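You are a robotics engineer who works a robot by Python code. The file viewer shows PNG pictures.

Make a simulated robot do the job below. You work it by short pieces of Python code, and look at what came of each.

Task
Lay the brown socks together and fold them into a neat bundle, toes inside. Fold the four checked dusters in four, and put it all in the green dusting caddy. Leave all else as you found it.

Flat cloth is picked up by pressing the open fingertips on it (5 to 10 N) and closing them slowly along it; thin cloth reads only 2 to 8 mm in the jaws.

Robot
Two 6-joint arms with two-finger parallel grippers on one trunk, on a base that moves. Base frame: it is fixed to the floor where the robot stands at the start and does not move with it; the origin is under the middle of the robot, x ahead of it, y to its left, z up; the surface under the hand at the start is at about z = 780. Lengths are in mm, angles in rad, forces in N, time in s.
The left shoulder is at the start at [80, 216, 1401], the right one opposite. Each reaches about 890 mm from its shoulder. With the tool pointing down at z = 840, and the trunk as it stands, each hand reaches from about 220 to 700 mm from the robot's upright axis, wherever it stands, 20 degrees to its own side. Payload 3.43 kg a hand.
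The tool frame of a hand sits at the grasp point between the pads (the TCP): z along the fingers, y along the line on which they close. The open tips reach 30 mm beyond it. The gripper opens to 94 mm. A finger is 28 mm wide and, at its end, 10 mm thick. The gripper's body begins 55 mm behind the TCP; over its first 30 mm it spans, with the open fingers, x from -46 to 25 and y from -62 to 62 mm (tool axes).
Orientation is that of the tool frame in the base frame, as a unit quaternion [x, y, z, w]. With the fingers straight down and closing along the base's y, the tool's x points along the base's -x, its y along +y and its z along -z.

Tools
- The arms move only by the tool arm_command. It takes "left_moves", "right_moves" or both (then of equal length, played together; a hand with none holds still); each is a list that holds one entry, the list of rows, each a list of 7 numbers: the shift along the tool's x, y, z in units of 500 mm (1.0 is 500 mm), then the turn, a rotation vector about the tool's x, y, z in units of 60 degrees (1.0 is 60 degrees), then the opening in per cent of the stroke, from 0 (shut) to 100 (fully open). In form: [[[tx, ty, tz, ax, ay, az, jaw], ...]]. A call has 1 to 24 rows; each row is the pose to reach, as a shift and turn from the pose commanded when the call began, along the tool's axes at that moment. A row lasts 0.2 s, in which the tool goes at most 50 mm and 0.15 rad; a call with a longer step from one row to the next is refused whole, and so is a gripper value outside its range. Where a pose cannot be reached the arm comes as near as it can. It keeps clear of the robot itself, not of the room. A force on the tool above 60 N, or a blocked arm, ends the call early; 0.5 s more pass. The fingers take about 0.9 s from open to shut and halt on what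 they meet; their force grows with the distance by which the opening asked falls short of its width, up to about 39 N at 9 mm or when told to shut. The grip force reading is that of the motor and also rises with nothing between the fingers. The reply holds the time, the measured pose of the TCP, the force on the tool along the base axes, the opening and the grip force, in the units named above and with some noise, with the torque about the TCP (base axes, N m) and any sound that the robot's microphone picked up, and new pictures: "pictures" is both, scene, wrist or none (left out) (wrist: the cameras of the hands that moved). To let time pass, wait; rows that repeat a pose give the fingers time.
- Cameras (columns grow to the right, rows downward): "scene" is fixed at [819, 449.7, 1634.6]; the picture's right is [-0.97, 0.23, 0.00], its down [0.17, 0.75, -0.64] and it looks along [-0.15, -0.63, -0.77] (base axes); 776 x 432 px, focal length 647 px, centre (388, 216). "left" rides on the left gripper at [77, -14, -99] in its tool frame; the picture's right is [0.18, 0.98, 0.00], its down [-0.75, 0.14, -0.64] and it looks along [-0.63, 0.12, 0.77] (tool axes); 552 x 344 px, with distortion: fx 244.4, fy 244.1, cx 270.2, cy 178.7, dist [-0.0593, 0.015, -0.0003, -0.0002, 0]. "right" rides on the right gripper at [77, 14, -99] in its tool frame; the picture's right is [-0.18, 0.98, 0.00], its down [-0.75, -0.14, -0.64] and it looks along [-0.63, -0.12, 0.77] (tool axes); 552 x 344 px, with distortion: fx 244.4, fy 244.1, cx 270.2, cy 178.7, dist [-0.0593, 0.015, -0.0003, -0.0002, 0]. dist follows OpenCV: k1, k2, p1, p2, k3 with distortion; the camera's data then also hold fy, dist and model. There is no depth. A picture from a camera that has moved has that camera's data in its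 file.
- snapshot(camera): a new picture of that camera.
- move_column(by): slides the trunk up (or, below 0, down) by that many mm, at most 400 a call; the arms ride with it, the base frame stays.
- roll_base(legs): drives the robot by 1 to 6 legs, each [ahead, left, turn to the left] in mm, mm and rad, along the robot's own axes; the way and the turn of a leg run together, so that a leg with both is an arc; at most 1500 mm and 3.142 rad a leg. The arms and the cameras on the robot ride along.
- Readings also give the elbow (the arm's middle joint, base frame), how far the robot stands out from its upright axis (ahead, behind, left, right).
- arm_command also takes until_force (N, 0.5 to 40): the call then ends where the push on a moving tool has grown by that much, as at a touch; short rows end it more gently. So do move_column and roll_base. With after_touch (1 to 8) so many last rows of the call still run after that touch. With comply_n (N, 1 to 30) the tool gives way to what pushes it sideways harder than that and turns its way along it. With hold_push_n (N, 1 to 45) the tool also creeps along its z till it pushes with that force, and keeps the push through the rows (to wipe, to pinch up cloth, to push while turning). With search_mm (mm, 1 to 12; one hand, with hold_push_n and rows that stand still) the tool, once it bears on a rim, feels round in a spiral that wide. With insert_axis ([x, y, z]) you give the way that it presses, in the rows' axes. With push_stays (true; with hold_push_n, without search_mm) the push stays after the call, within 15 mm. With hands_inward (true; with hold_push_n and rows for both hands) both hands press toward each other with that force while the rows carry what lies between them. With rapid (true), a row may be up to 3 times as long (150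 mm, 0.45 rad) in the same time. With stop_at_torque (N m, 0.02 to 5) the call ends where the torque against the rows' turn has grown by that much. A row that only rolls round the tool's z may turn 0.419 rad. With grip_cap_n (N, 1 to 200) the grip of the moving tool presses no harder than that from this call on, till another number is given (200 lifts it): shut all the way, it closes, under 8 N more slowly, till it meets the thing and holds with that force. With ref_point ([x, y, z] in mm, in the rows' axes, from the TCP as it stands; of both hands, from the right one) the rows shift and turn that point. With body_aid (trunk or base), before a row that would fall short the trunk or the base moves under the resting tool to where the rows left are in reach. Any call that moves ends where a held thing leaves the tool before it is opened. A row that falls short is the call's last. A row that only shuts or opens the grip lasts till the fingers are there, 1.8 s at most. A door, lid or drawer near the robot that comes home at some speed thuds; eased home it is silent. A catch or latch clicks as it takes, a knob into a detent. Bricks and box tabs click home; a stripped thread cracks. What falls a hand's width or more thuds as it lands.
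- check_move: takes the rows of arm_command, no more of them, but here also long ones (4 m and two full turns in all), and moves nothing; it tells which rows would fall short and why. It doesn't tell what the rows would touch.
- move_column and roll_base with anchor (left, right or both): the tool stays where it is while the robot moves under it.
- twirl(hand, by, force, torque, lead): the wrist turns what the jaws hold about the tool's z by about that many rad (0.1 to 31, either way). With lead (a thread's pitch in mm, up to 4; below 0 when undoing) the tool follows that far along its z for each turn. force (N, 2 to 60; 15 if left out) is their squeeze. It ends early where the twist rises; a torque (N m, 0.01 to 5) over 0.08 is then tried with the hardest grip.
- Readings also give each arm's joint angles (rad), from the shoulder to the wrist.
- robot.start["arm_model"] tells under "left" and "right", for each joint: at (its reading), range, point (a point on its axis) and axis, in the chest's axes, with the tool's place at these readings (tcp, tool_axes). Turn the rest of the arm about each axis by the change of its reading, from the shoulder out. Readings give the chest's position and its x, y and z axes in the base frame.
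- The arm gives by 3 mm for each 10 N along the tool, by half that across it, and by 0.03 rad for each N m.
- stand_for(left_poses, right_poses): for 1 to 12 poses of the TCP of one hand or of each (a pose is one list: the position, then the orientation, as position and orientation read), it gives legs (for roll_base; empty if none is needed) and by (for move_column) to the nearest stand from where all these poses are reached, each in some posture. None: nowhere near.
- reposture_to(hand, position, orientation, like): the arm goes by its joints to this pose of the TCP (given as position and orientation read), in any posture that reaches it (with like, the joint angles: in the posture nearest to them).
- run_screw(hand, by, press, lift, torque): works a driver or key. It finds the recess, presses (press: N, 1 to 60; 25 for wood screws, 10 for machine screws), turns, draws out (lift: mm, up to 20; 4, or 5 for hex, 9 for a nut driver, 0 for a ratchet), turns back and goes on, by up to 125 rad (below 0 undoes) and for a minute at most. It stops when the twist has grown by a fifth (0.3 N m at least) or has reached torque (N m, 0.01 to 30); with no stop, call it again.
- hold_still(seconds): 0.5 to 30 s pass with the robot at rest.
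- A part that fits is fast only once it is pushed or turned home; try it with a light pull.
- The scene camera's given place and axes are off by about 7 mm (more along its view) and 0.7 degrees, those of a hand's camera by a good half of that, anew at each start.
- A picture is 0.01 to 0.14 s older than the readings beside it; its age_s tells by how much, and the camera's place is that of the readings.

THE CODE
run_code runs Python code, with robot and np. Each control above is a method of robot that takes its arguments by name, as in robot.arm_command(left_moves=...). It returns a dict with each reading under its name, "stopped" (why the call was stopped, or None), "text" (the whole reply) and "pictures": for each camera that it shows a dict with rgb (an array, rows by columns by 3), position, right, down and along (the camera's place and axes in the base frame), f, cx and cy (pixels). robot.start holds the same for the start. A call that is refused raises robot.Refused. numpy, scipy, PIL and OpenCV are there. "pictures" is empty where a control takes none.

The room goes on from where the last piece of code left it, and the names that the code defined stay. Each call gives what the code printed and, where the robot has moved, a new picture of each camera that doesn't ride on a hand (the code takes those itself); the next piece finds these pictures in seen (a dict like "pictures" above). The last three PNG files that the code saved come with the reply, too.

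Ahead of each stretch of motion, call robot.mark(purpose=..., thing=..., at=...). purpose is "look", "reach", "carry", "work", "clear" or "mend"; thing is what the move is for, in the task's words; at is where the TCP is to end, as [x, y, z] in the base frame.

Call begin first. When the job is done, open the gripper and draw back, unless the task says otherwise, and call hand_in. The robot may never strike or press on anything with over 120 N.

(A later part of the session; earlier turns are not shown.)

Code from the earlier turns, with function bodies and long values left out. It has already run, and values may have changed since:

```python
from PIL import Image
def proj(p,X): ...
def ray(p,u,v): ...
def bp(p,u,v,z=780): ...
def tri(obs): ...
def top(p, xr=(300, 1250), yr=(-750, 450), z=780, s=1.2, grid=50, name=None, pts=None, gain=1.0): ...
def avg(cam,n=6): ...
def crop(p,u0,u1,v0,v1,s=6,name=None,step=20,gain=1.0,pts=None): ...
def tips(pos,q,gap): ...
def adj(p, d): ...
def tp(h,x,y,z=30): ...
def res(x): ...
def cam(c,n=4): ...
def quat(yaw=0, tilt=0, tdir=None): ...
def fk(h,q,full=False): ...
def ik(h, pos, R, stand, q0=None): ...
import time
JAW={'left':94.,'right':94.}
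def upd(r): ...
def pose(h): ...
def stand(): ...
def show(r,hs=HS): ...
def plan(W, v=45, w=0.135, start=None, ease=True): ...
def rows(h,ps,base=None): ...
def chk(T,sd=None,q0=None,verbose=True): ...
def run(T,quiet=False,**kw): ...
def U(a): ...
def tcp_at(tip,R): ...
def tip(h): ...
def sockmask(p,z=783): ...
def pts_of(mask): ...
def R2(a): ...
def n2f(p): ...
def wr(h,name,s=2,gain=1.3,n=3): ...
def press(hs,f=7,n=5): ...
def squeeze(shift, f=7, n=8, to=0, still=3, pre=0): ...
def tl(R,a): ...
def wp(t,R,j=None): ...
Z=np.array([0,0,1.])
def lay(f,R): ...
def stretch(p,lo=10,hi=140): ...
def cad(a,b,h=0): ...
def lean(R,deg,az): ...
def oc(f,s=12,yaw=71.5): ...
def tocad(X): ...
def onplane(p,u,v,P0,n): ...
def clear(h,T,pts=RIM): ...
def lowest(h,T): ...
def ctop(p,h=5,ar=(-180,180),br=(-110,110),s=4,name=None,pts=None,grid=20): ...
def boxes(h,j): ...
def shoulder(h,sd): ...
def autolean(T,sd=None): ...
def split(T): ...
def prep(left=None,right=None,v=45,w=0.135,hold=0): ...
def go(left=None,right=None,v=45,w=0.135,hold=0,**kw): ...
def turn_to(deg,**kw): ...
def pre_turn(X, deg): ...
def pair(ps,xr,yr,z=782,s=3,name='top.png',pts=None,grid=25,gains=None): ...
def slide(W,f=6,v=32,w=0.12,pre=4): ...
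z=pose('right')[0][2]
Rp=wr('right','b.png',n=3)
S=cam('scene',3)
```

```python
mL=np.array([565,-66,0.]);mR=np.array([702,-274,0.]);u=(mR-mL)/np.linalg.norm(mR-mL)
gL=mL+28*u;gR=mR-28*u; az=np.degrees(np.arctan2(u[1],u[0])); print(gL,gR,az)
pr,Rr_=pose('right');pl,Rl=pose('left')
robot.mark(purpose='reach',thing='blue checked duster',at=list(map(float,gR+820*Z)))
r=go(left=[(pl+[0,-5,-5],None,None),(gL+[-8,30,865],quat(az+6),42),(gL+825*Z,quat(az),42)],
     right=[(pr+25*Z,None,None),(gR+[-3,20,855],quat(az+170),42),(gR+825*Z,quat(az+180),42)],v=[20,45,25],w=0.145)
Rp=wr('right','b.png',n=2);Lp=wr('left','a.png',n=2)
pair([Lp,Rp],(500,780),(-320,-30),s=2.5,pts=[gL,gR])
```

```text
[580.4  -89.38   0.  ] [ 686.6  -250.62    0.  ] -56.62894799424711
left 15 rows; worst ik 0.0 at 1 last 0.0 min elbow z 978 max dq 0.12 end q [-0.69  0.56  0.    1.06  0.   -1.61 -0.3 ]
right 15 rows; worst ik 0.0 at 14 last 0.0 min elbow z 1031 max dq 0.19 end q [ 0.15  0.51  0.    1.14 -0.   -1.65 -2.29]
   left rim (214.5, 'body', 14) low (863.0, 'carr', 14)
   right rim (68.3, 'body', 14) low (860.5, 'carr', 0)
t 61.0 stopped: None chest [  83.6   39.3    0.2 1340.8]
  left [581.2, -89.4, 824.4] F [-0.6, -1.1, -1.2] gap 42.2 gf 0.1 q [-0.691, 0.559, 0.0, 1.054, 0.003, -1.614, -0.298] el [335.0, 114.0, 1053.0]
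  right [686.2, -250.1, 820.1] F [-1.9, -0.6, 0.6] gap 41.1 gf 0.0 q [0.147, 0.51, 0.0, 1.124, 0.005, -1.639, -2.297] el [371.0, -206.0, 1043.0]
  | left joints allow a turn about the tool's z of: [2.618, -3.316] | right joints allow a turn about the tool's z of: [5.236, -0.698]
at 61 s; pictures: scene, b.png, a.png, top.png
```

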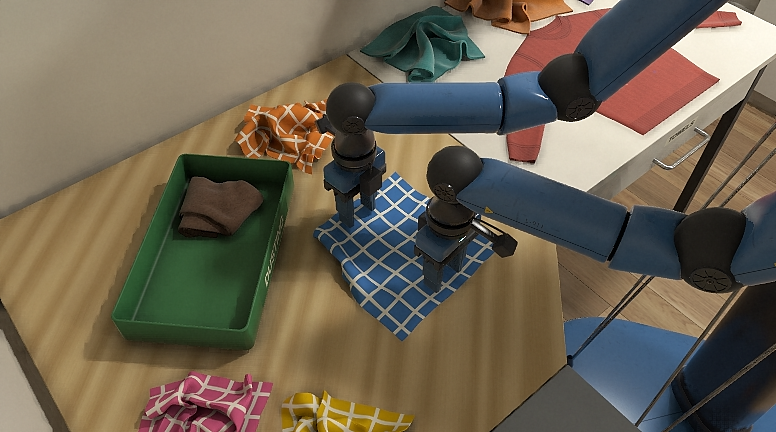

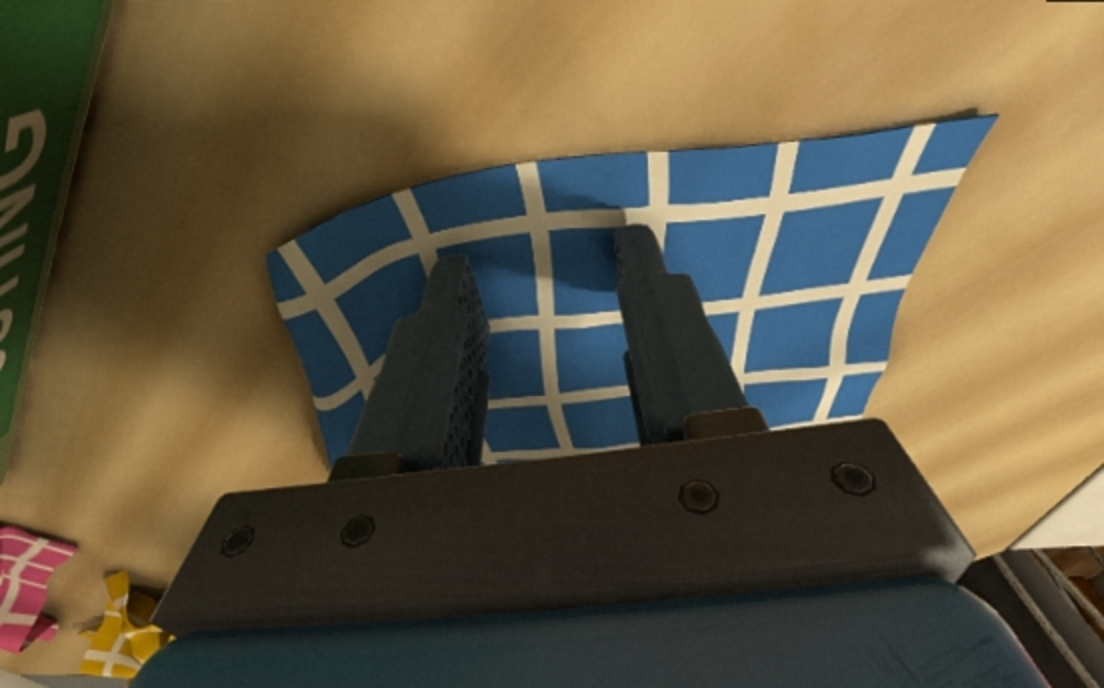

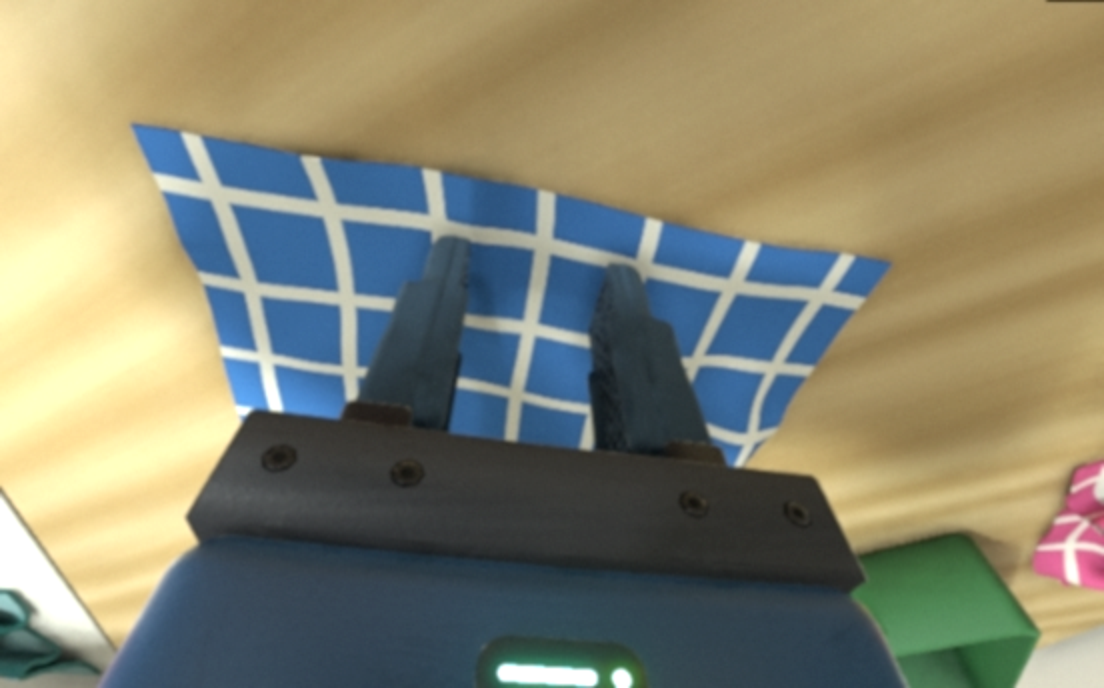

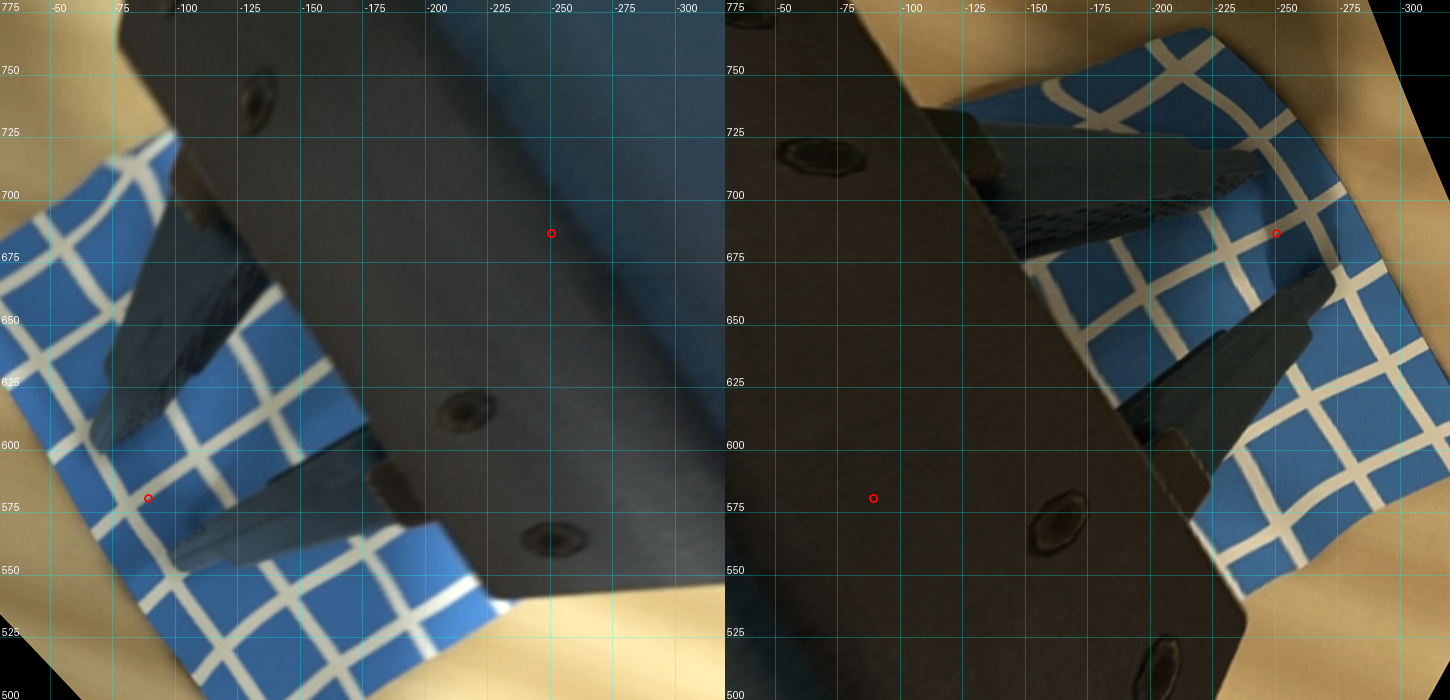

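```python
def pinch(at,f=7,n=5,pre=4,still=3,shift=None):
    A={}
    for h,X in at.items():
        p,R=pose(h); j0=JAW[h]; X=np.array(X,float); s=np.zeros(3) if not shift else shift[h]
        ps=[(X,R,j0)]*pre+[(X+s*i/n,R,j0*(1-i/n)) for i in range(1,n+1)]+[(X+s,R,0)]*still
        A[h+'_moves']=[rows(h,ps)]; JAW[h]=0
    r=upd(robot.arm_command(**A,hold_push_n=f)); show(r,list(at)); return r
robot.mark(purpose='work',thing='blue checked duster',at=list(map(float,gR+812*Z)))
r=pinch({'left':gL+[1,0.5,815],'right':gR+[1,0.5,815]})
Rp=wr('right','b.png',n=2);Lp=wr('left','a.png',n=2)
```

```text
t 64.8 stopped: None chest [  82.2   39.8    0.2 1340.8]
  left [581.5, -89.3, 811.4] F [0.5, 0.2, 9.2] gap 2.4 gf 38.7 q [-0.693, 0.564, 0.0, 1.002, -0.003, -1.564, -0.297] el [336.0, 112.0, 1054.0]
  right [687.5, -250.0, 811.5] F [1.1, -0.6, 5.7] gap 2.4 gf 25.3 q [0.145, 0.515, 0.0, 1.084, 0.002, -1.6, -2.293] el [373.0, -206.0, 1044.0]
  | left joints allow a turn about the tool's z of: [2.618, -3.316] | right joints allow a turn about the tool's z of: [5.236, -0.698]
at 65 s; pictures: scene, b.png, a.png
```

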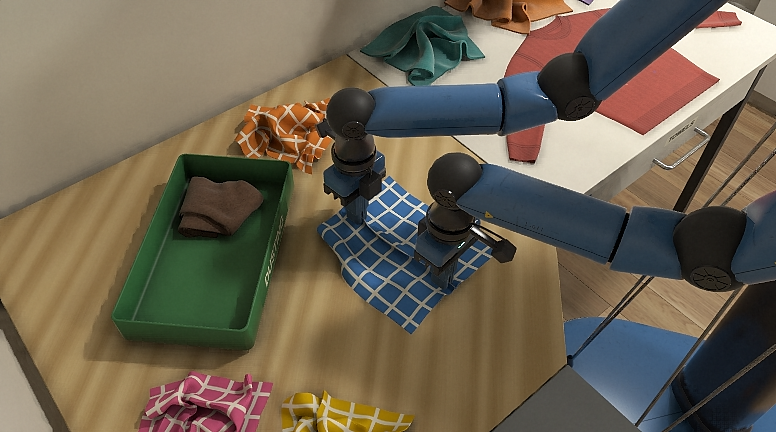

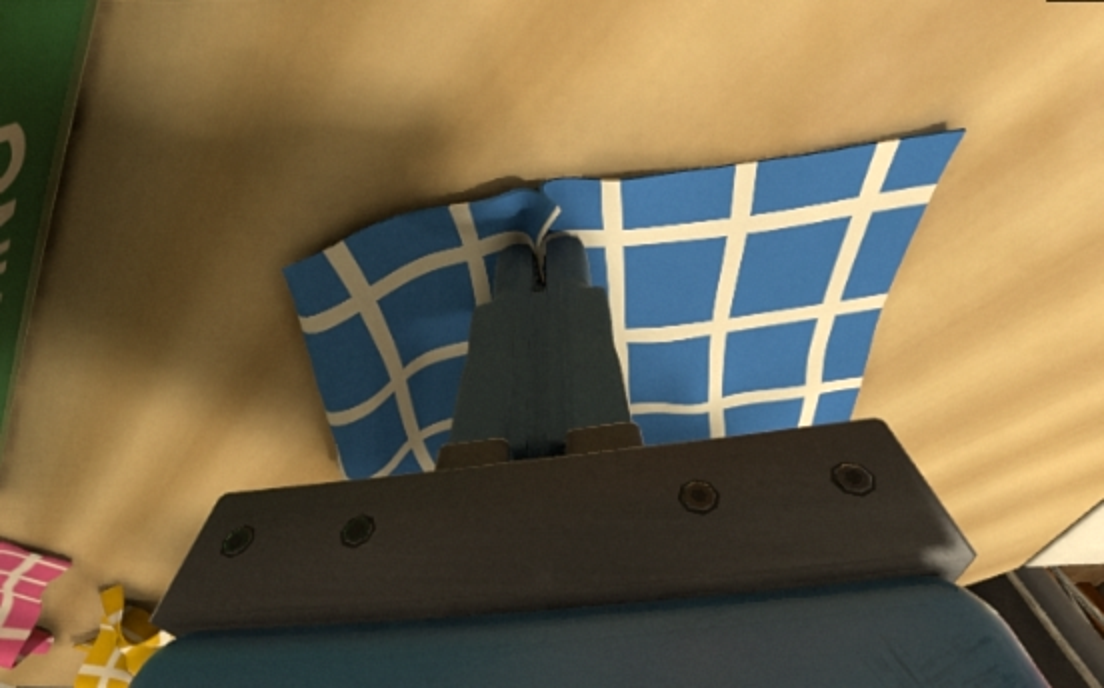

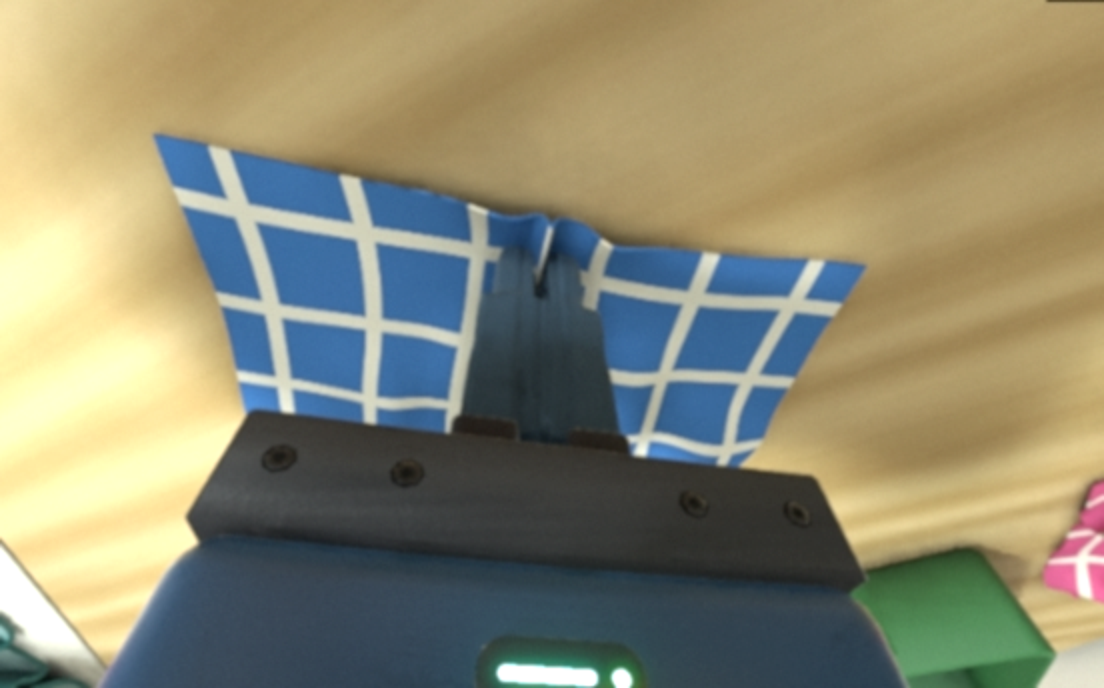

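```python
def two(c,th,f,sep,j=None):
    c=np.array(c,float)
    return wp(c+sep/2*U(th+90),lean(quat(th-90),f,th),j),wp(c-sep/2*U(th+90),lean(quat(th+90),f,th),j)
def go2(L,sep,**kw):
    W=[two(c,th,f,sep,j) for c,th,f,j in L]
    return go(left=[w[0] for w in W],right=[w[1] for w in W],**kw)
def state2():
    a,b=tip('left'),tip('right'); d=a-b
    return (a+b)/2,np.degrees(np.arctan2(d[1],d[0]))-90,np.linalg.norm(d)
c,th,sep=state2(); print(c,th,sep); sep+=1.5
robot.mark(purpose='work',thing='blue checked duster',at=[680,-220,945])
r=go2([(c+35*Z,th,0,None),(c+[5,5,100],th-3,8,None),([660,-130,917],15,16,None)],sep,v=[20,30,25],w=0.11,hold=2)
time.sleep(1)
Rp=wr('right','b.png',n=1);Lp=wr('left','a.png',n=1);S=cam('scene',2);crop(S,280,520,110,350,s=4,name='c.png',gain=1.2,step=0)
```

```text
[ 634.61 -169.64  781.45] 33.383959280138214 192.35277304349216
left 10 rows; worst ik 0.0 at 2 last 0.0 min elbow z 1044 max dq 0.13 end q [-0.65  0.51  0.    1.49 -0.23 -1.82 -0.74]
right 10 rows; worst ik 0.0 at 5 last 0.0 min elbow z 1019 max dq 0.13 end q [ 0.14  0.38  0.    1.7   0.11 -1.83 -1.93]
   left rim (213.8, 'body', 0) low (861.2, 'carr', 0)
   right rim (66.6, 'body', 0) low (861.3, 'carr', 0)
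t 66.9 stopped: None chest [  83.7   39.     0.2 1340.8]
  left [627.8, -38.7, 940.7] F [-0.2, -1.1, -1.9] gap 2.4 gf 39.4 q [-0.646, 0.511, 0.0, 1.478, -0.222, -1.817, -0.738] el [331.0, 130.0, 1043.0]
  right [677.4, -227.0, 942.5] F [-1.4, 1.5, 0.6] gap 2.4 gf 25.5 q [0.148, 0.382, 0.0, 1.696, 0.122, -1.827, -1.939] el [332.0, -200.0, 1018.0]
  | left joints allow a turn about the tool's z of: [2.269, -3.665] | right joints allow a turn about the tool's z of: [4.887, -1.047]
at 69 s; pictures: scene, b.png, a.png, c.png
```

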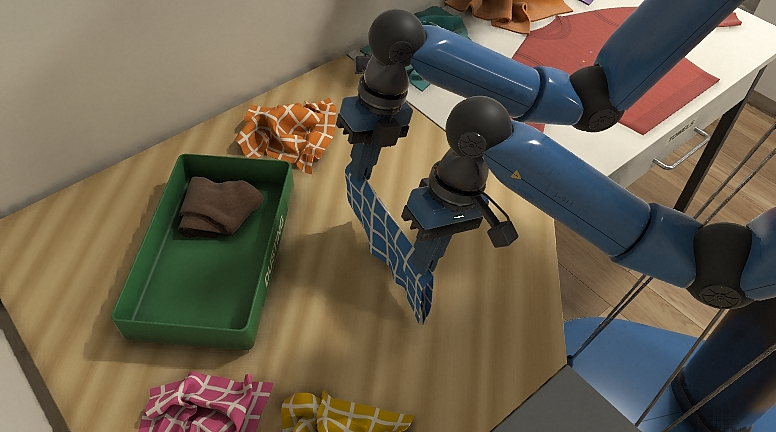

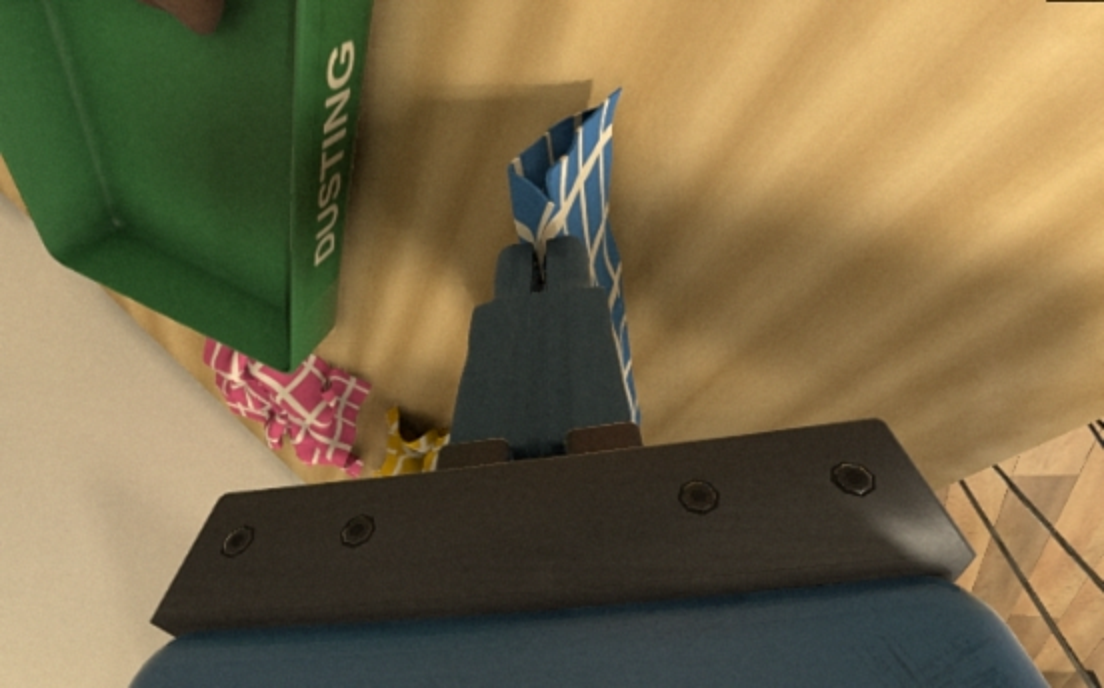

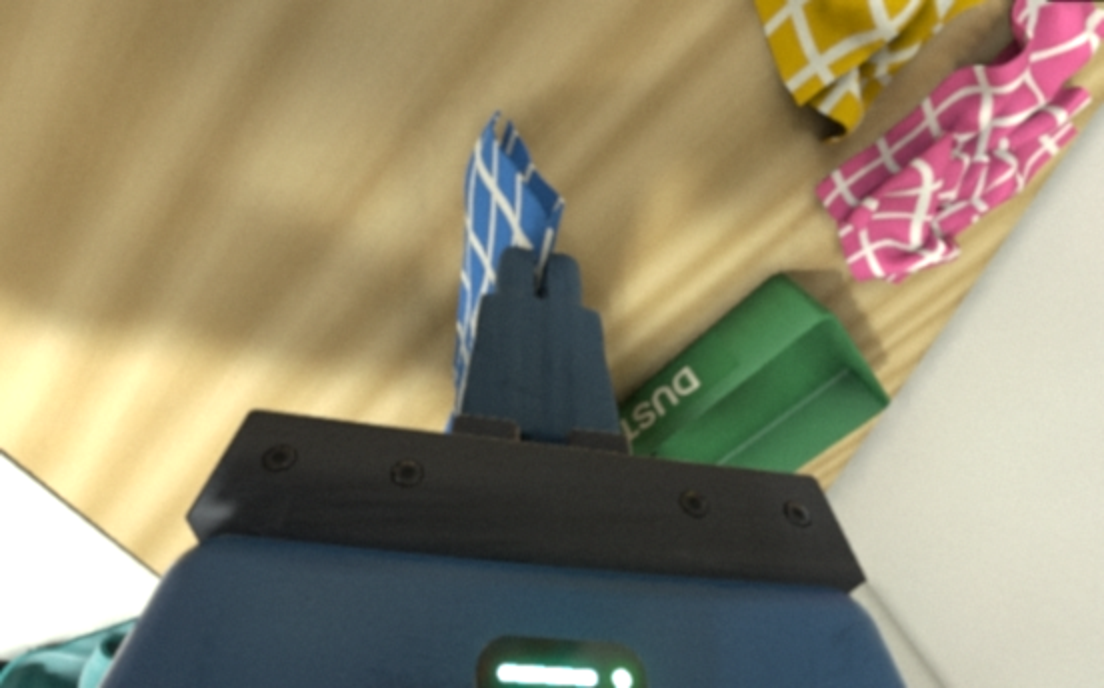

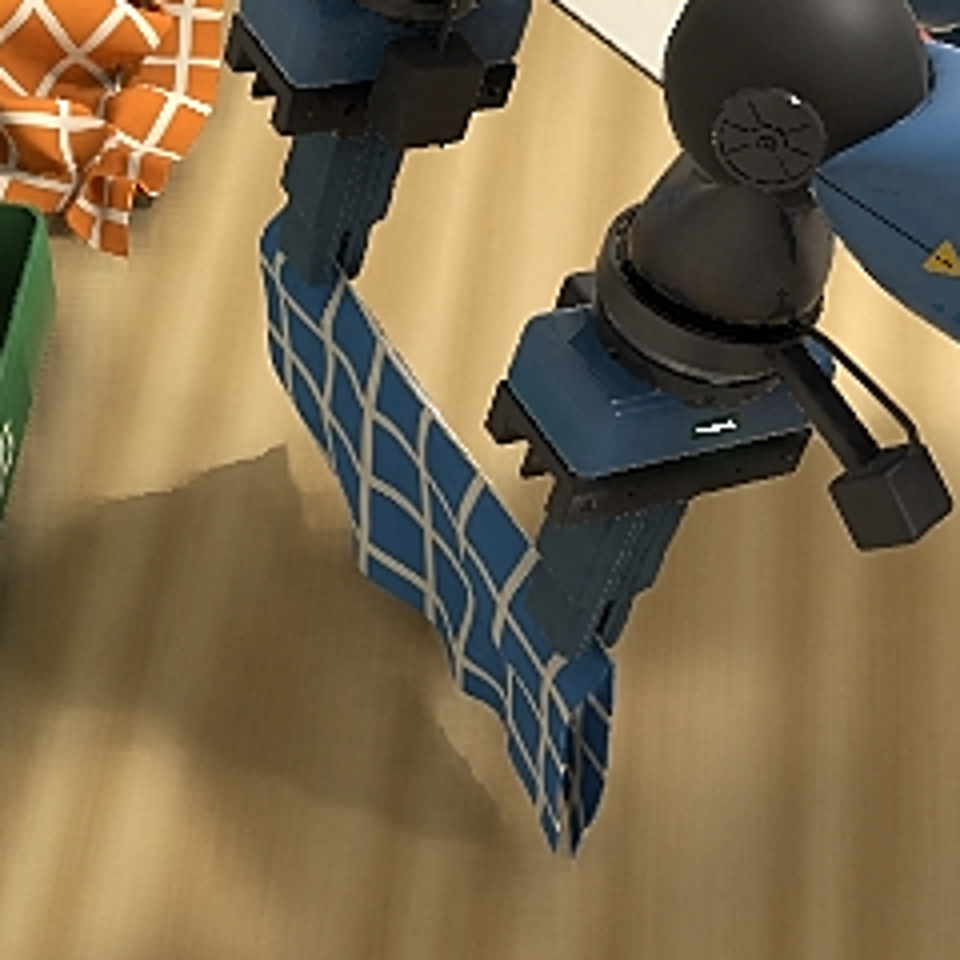

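```python
Rp=cam('right',6);crop(Rp,230,340,30,150,s=9,name='a.png',gain=1.6,step=0)
```

```text
at 69 s; pictures: a.png
```

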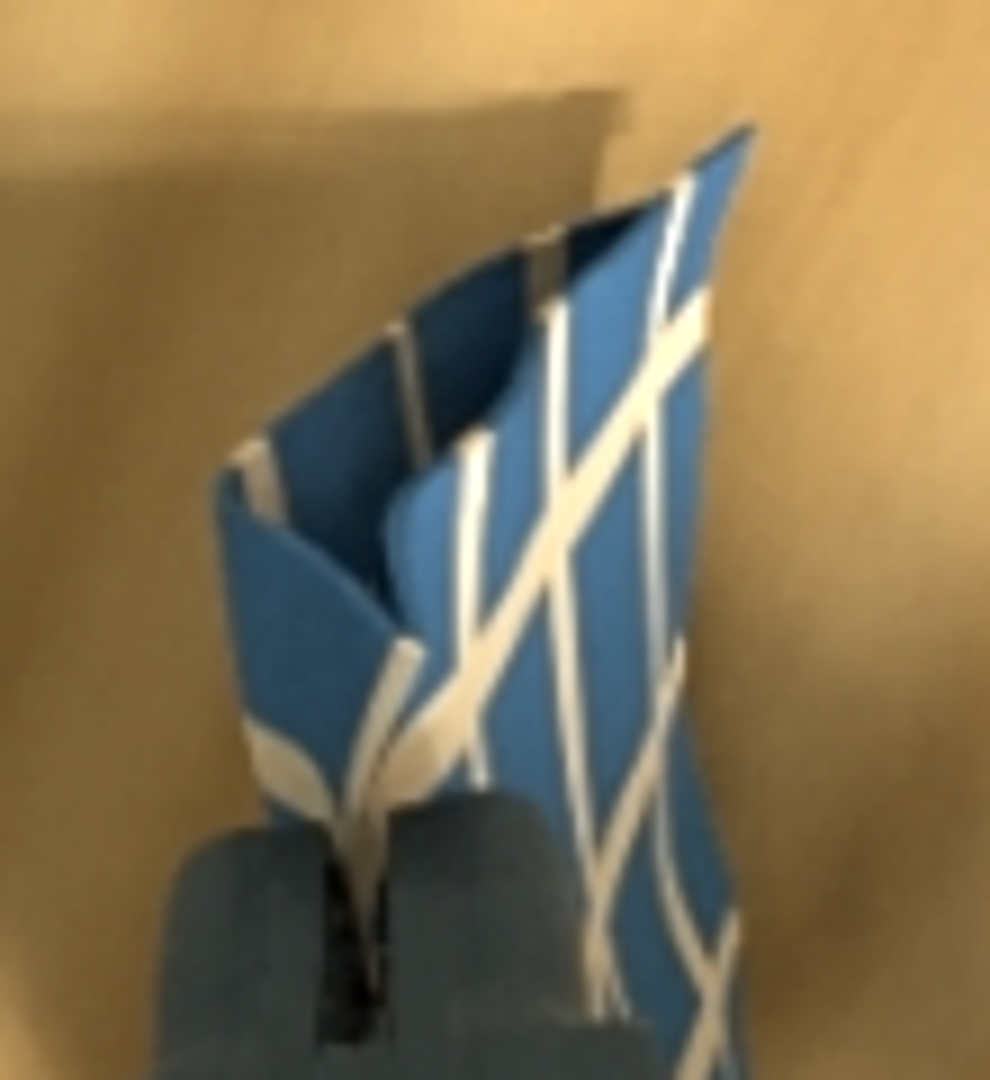

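```python
c,th,sep=state2(); c0=np.r_[c[:2],782]; d=U(th)
robot.mark(purpose='work',thing='blue checked duster',at=[570,-260,812])
r=go2([(c0-6*d+108*Z,th,18,None),(c0-58*d+66*Z,th,30,None),(c0-105*d+24*Z,th,42,None),(c0-128*d+9*Z,th,45,None)],sep,v=20,w=0.1)
Rp=wr('right','b.png',n=1);Lp=wr('left','a.png',n=1);S=cam('scene',2);crop(S,330,570,130,370,s=4,name='c.png',gain=1.2,step=0)
```

```text
left 11 rows; worst ik 0.0 at 8 last 0.0 min elbow z 989 max dq 0.08 end q [-1.1   0.16  0.    1.43 -0.77 -1.43 -0.17]
right 11 rows; worst ik 0.0 at 8 last 0.0 min elbow z 977 max dq 0.1 end q [ 0.48 -0.25  0.    1.86  0.58 -1.06 -2.45]
   left rim (223.8, 'fing', 0) low (807.3, 'body', 10)
   right rim (123.3, 'fing', 1) low (807.3, 'body', 10)
t 71.2 stopped: None chest [  83.2   39.4    0.2 1340.8]
  left [522.5, -65.8, 834.6] F [-1.1, -3.3, -2.3] gap 2.4 gf 38.5 q [-0.993, 0.187, 0.0, 1.501, -0.66, -1.452, -0.319] el [219.0, 169.0, 992.0]
  right [562.9, -256.6, 827.8] F [-1.6, 1.8, -0.8] gap 2.4 gf 25.3 q [0.408, -0.188, 0.0, 1.88, 0.468, -1.11, -2.309] el [135.0, -163.0, 978.0]
  | left hand out of reach, approached as far as the arm can: row 9 (row 9: the arm would meet the robot's body; short by 12.0 mm and 0.035 rad) | left joints allow a turn about the tool's z of: [2.618, -3.316] | right joints allow a turn about the tool's z of: [5.236, -0.698]
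at 71 s; pictures: scene, b.png, a.png, c.png
```

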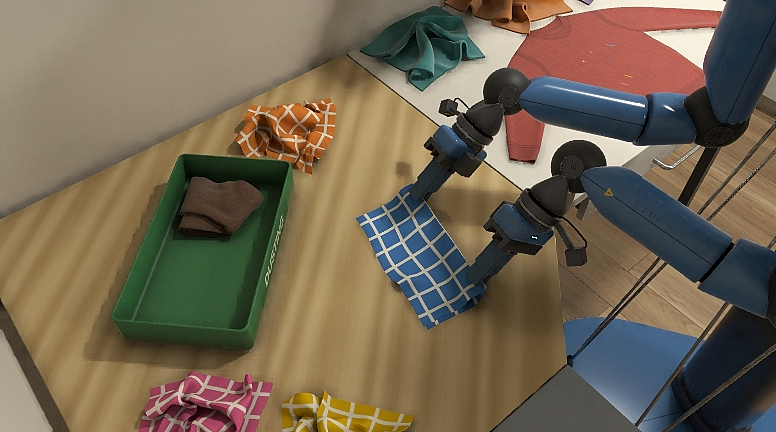

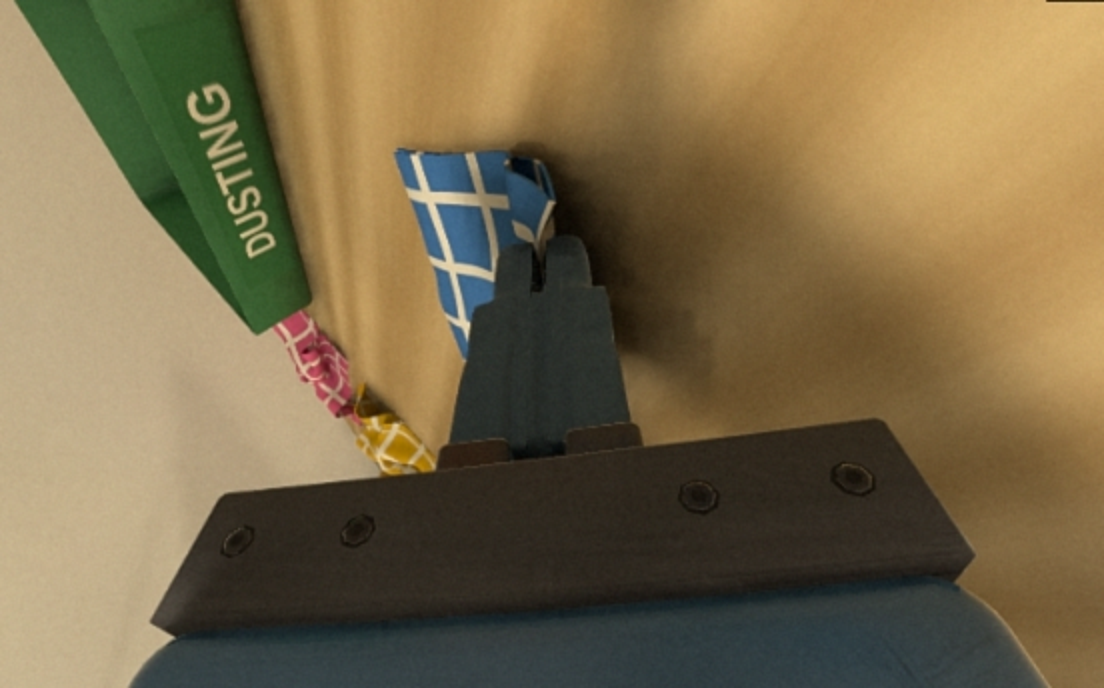

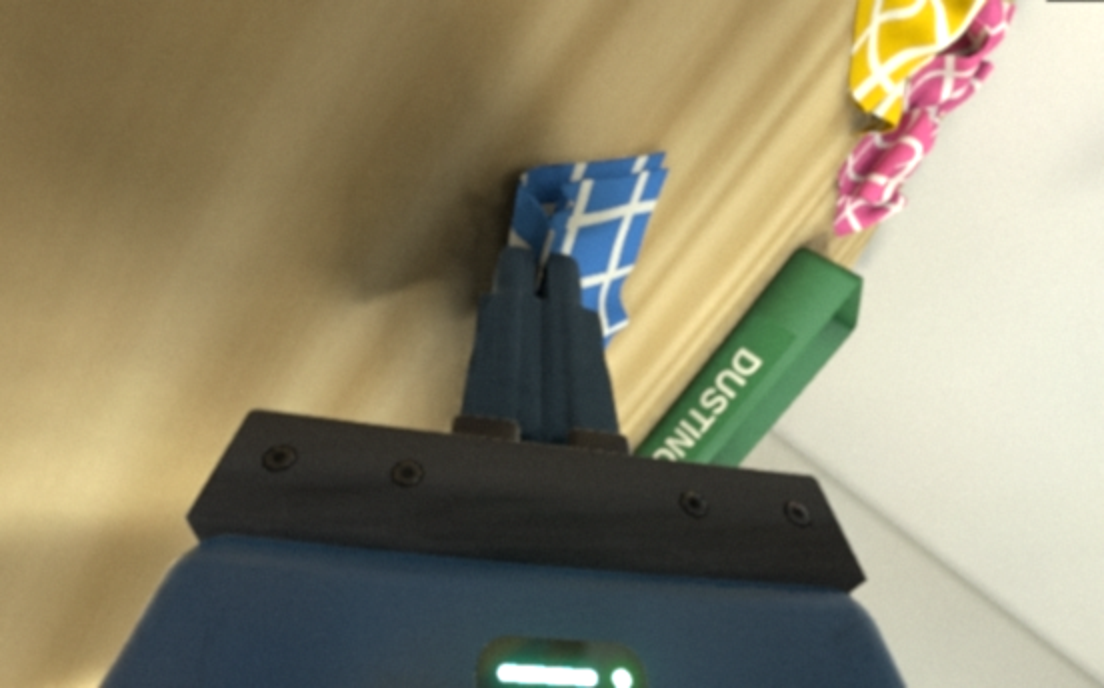

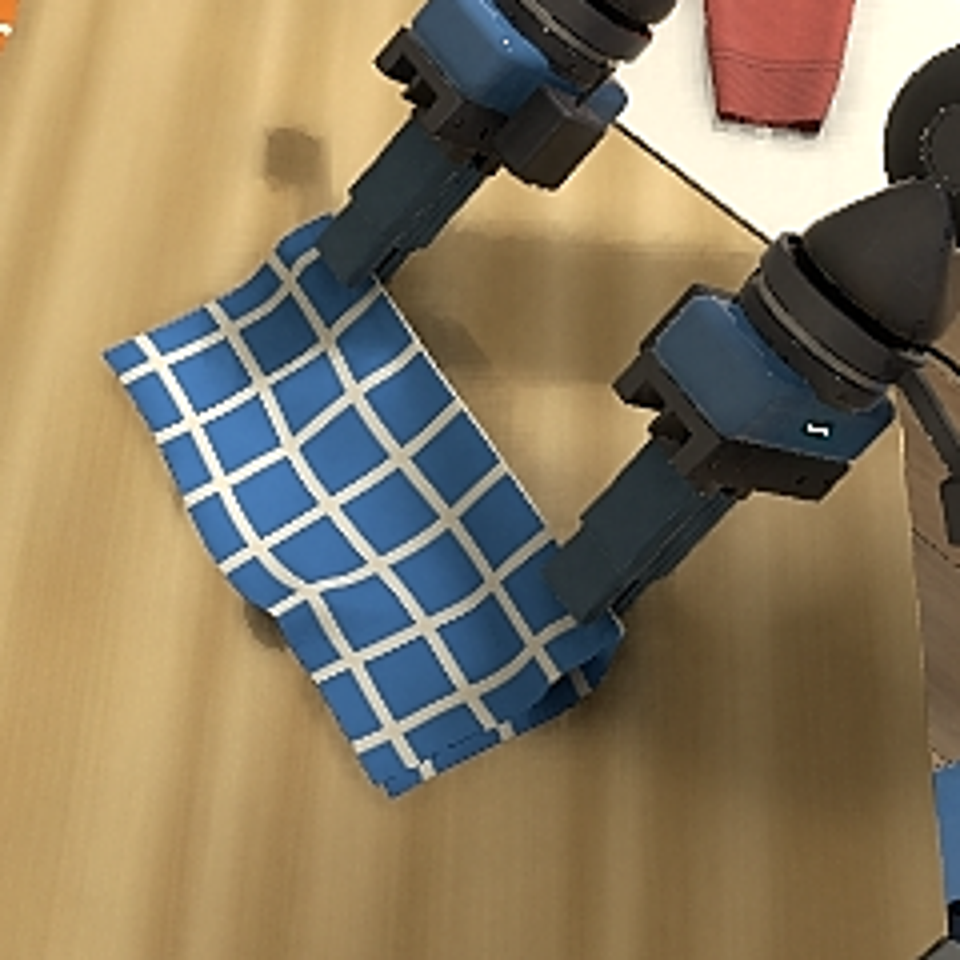

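```python
_prep0=prep
def prep(left=None,right=None,v=45,w=0.135,hold=0):
    T=_prep0(left,right,v,w,hold)
    n=len(next(iter(T.values()))); idx=np.unique(np.linspace(0,n-1,min(n,24)).round().astype(int))
    r=robot.check_move(**{h+'_moves':[rows(h,[T[h][i] for i in idx])] for h in T})
    print('  check:',r['text'].replace('\n',' | ')[:400]); globals()['LC']=r
    if 'short' in r['text'] and 'none' not in r['text'].lower() and 'no row' not in r['text'].lower(): raise RuntimeError('check_move: falls short')
    return T
top(S,(480,760),(-330,30),z=784,s=3.2,name='top.png',gain=1.2,grid=25)
tL,tR=tip('left'),tip('right'); d=U(15); print(tL,tR)
mid=np.array([606,-143,0.])
WL=[wp(tL-4*d-8*Z,lean(quat(-75),36,15),22),wp(tL-24*d+6*Z,lean(quat(-75),26,15),26),wp(tL-25*d+55*Z+[0,25,0],lean(quat(-70),18,0),34),wp([560,130,880],lean(quat(-60),12,-15),42)]
WR=[wp(tR-6*d-6*Z,lean(quat(105),41,15),22),wp(tR-28*d+6*Z,lean(quat(105),34,15),26),wp(tR-18*d+50*Z+[0,15,0],lean(quat(90),20,15),34),wp(mid+825*Z,quat(15),44)]
T=prep(left=WL,right=WR,v=[8,12,35,45],w=0.145)
print(LC)
```

```text
[541.24 -61.01 811.67] [ 582.51 -251.78  805.61]
left 17 rows; worst ik 0.0 at 6 last 0.0 min elbow z 984 max dq 0.1 end q [-0.31  0.1   0.    1.99 -0.01 -1.88 -0.74]
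right 17 rows; worst ik 0.0 at 0 last 0.0 min elbow z 977 max dq 0.2 end q [-0.07  0.26  0.    1.61 -0.   -1.87 -0.19]
   left rim (295.4, 'fing', 0) low (834.8, 'body', 0)
   right rim (185.2, 'body', 16) low (823.8, 'body', 0)
  check: every row is in reach
{'stopped': None, 'text': 'every row is in reach', 'every row is in reach': '', 'pictures': {}}
at 71 s; pictures: scene, top.png
```

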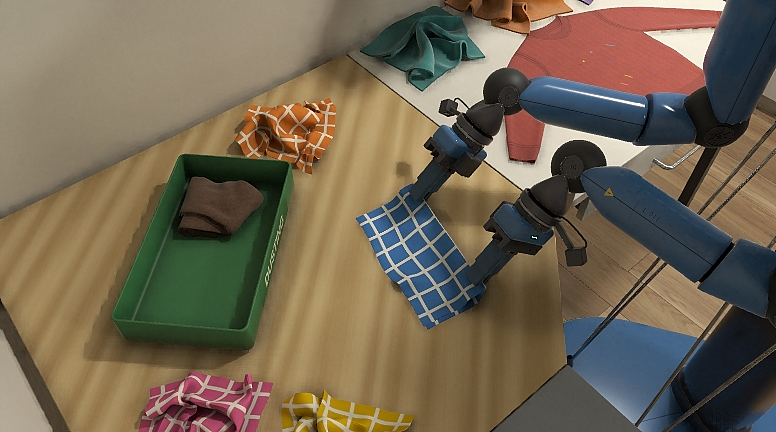

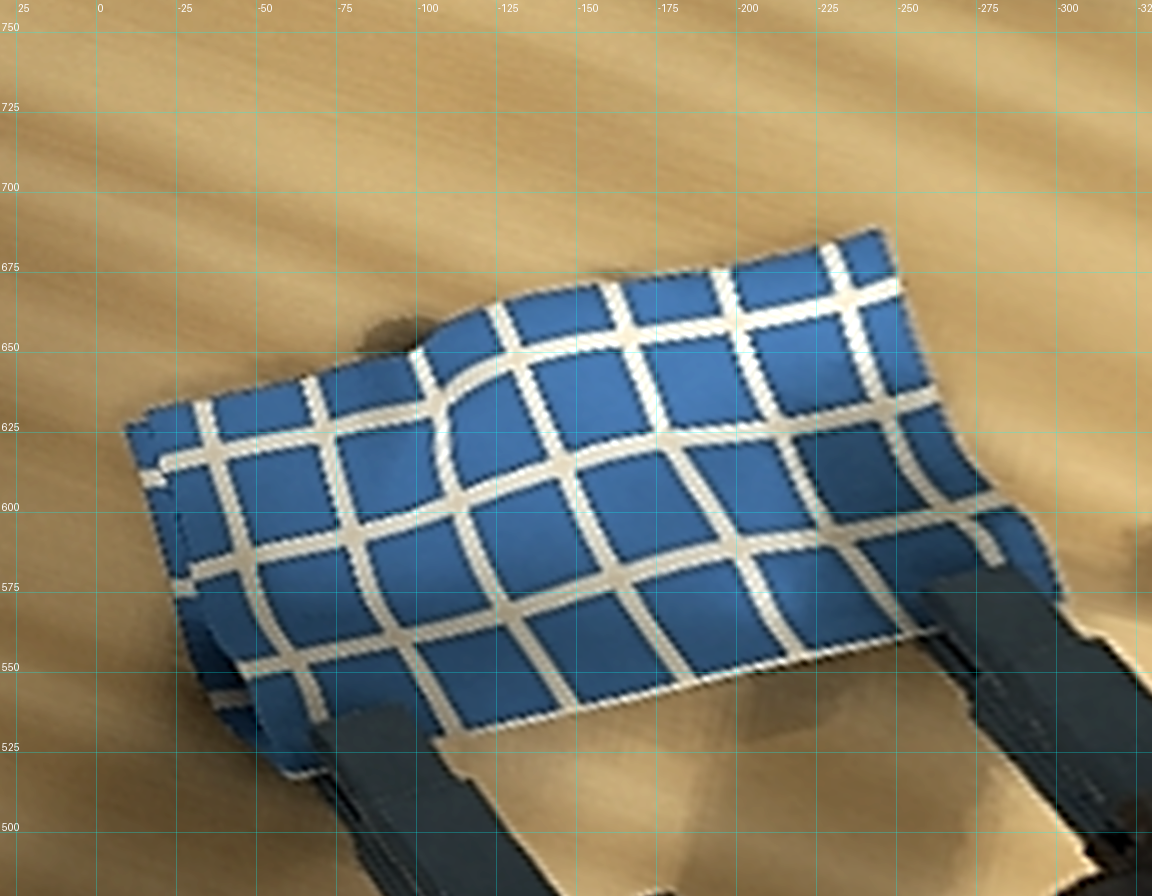

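```python
def prep(left=None,right=None,v=45,w=0.135,hold=0):
    T=_prep0(left,right,v,w,hold)
    n=len(next(iter(T.values()))); idx=np.unique(np.linspace(0,n-1,min(n,24)).round().astype(int))
    r=robot.check_move(**{h+'_moves':[rows(h,[T[h][i] for i in idx])] for h in T})
    if 'every row is in reach' not in r['text']: print(r['text']); raise RuntimeError('check_move: falls short')
    return T
def letgo(T,j=22):
    # first row only opens, so it lasts till the fingers are there
    return {h:[(*pose(h),j)]+[(p,R,max(jj,j)) for p,R,jj in T[h]] for h in T}
robot.mark(purpose='clear',thing='blue checked duster',at=list(map(float,WR[-1][0])))
r=run(letgo(T))
Rp=wr('right','b.png',n=2);S=cam('scene',3);pair([S,Rp],(490,730),(-300,10),z=785,s=2.4,pts=[mid])
```

```text
t 76.0 stopped: None chest [  83.6   39.3    0.2 1340.8]
  left [554.6, 131.6, 910.3] F [0.7, -1.2, -1.3] gap 41.1 gf 0.0 q [-0.314, 0.103, 0.0, 1.991, -0.012, -1.883, -0.744] el [233.0, 233.0, 984.0]
  right [606.1, -142.5, 854.8] F [-1.9, -1.3, -0.3] gap 43.5 gf 0.1 q [-0.07, 0.26, 0.0, 1.614, 0.005, -1.876, -0.194] el [293.0, -166.0, 1000.0]
  | left joints allow a turn about the tool's z of: [2.269, -3.665] | right joints allow a turn about the tool's z of: [3.142, -2.793]
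at 76 s; pictures: scene, b.png, top.png
```

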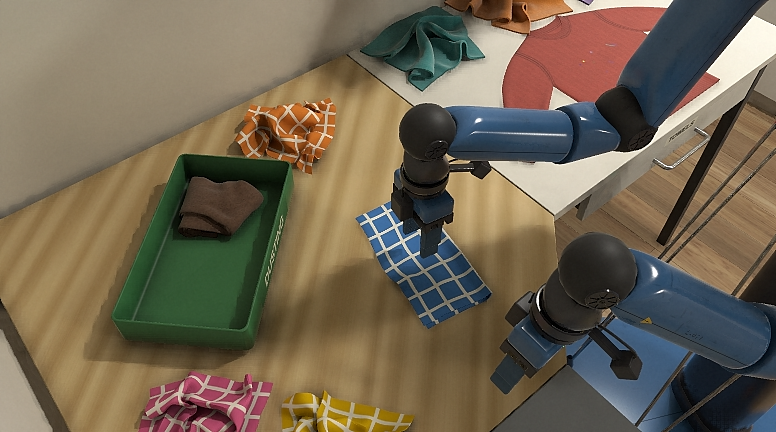

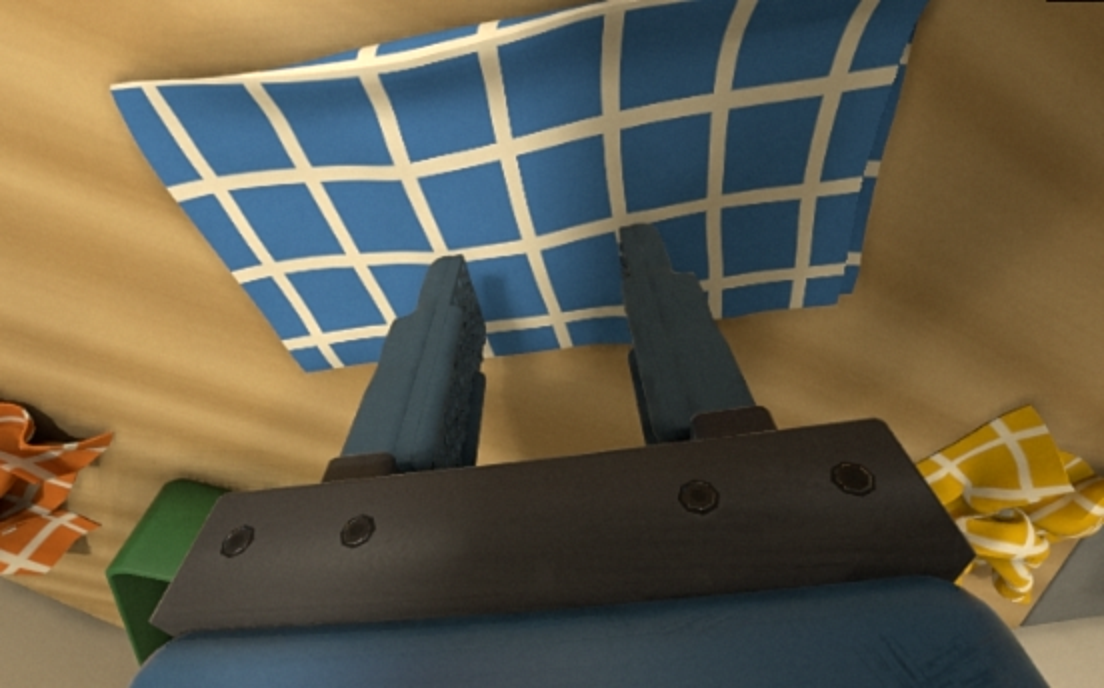

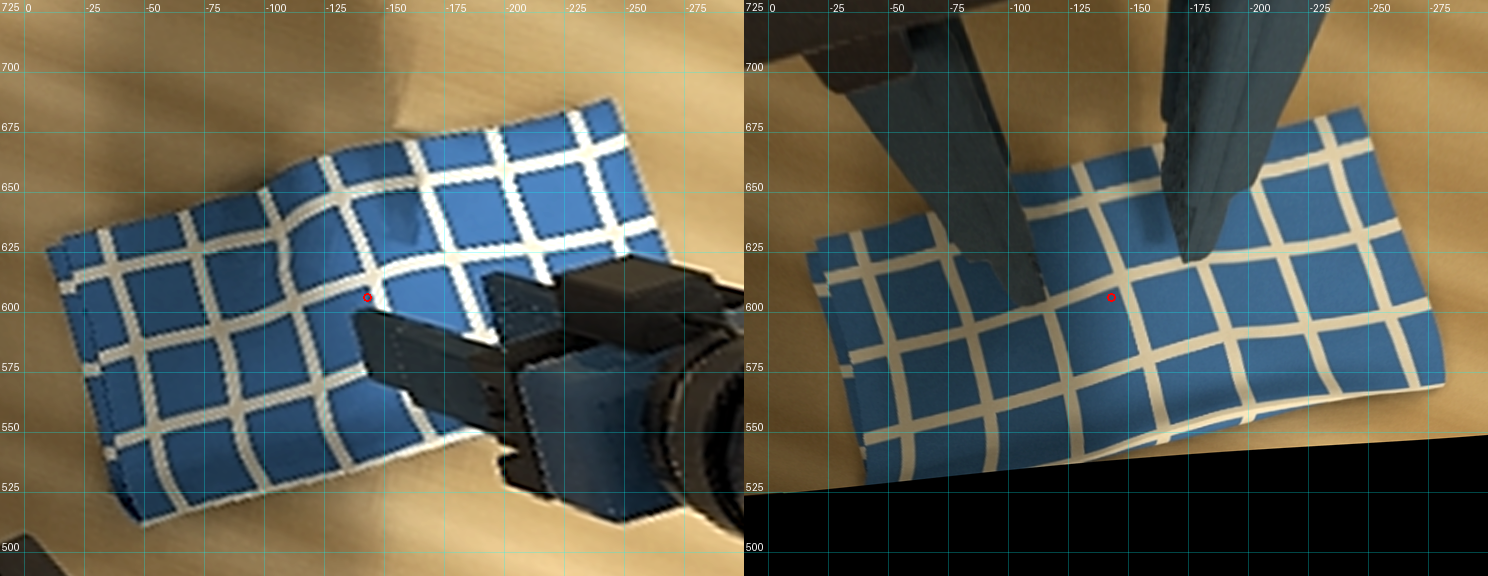

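```python
mid=np.array([603,-147,0.])
robot.mark(purpose='reach',thing='blue checked duster',at=list(map(float,mid+818*Z)))
r=go(right=[(mid+819*Z,quat(16),44)],v=20)
robot.mark(purpose='work',thing='blue checked duster',at=list(map(float,mid+813*Z)))
r=pinch({'right':mid+816*Z},f=8,n=4,pre=4,still=2)
Rp=wr('right','a.png',n=2)
if r['right_finger_gap']>3.5:
    t0=tip('right'); Wc=wp([760,-160,972],oc(22,0))
    robot.mark(purpose='carry',thing='blue checked duster',at=list(map(float,Wc[0])))
    r=go(right=[wp(t0+40*Z,quat(16)),wp(t0+[25,-3,118],quat(20,6,0)),Wc],v=[20,35,35],w=0.12)
    time.sleep(1);Rp=wr('right','b.png',n=1);S=cam('scene',1);crop(S,230,430,80,280,s=4,name='c.png',gain=1.2,step=0)
```

```text
right 3 rows; worst ik 0.0 at 2 last 0.0 min elbow z 997 max dq 0.05 end q [-0.06  0.24  0.    1.53 -0.   -1.77 -0.21]
   right rim (176.6, 'body', 2) low (857.0, 'carr', 2)
t 77.1 stopped: None chest [  83.5   39.4    0.2 1340.8]
  right [602.8, -147.3, 819.4] F [-2.7, 1.2, 0.4] gap 43.5 gf 0.0 q [-0.063, 0.239, 0.0, 1.532, -0.003, -1.775, -0.211] el [286.0, -168.0, 998.0]
  | right joints allow a turn about the tool's z of: [3.142, -2.793]
t 80.2 stopped: None chest [  82.7   39.7    0.2 1340.8]
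  right [603.2, -146.8, 811.9] F [0.1, 2.0, 8.1] gap 8.8 gf 38.8 q [-0.063, 0.234, 0.0, 1.515, -0.002, -1.742, -0.209] el [284.0, -168.0, 997.0]
  | right joints allow a turn about the tool's z of: [3.142, -2.793]
right extra tilt [0. 0. 0. 0. 0. 2. 2. 0. 0. 0. 0. 0. 0. 0.]
right 14 rows; worst ik 0.0 at 3 last 0.0 min elbow z 998 max dq 0.11 end q [-0.08  0.57  0.    1.56 -0.15 -1.77 -1.22]
   right rim (147.6, 'fing', 13) low (861.0, 'carr', 0)
t 83.5 stopped: None chest [  83.7   39.4    0.2 1340.8]
  right [750.8, -156.0, 994.9] F [-2.8, 0.6, 0.2] gap 8.2 gf 37.7 q [-0.084, 0.567, 0.0, 1.541, -0.155, -1.763, -1.218] el [389.0, -156.0, 1055.0]
  | right joints allow a turn about the tool's z of: [4.189, -1.745]
at 85 s; pictures: scene, a.png, b.png, c.png
```

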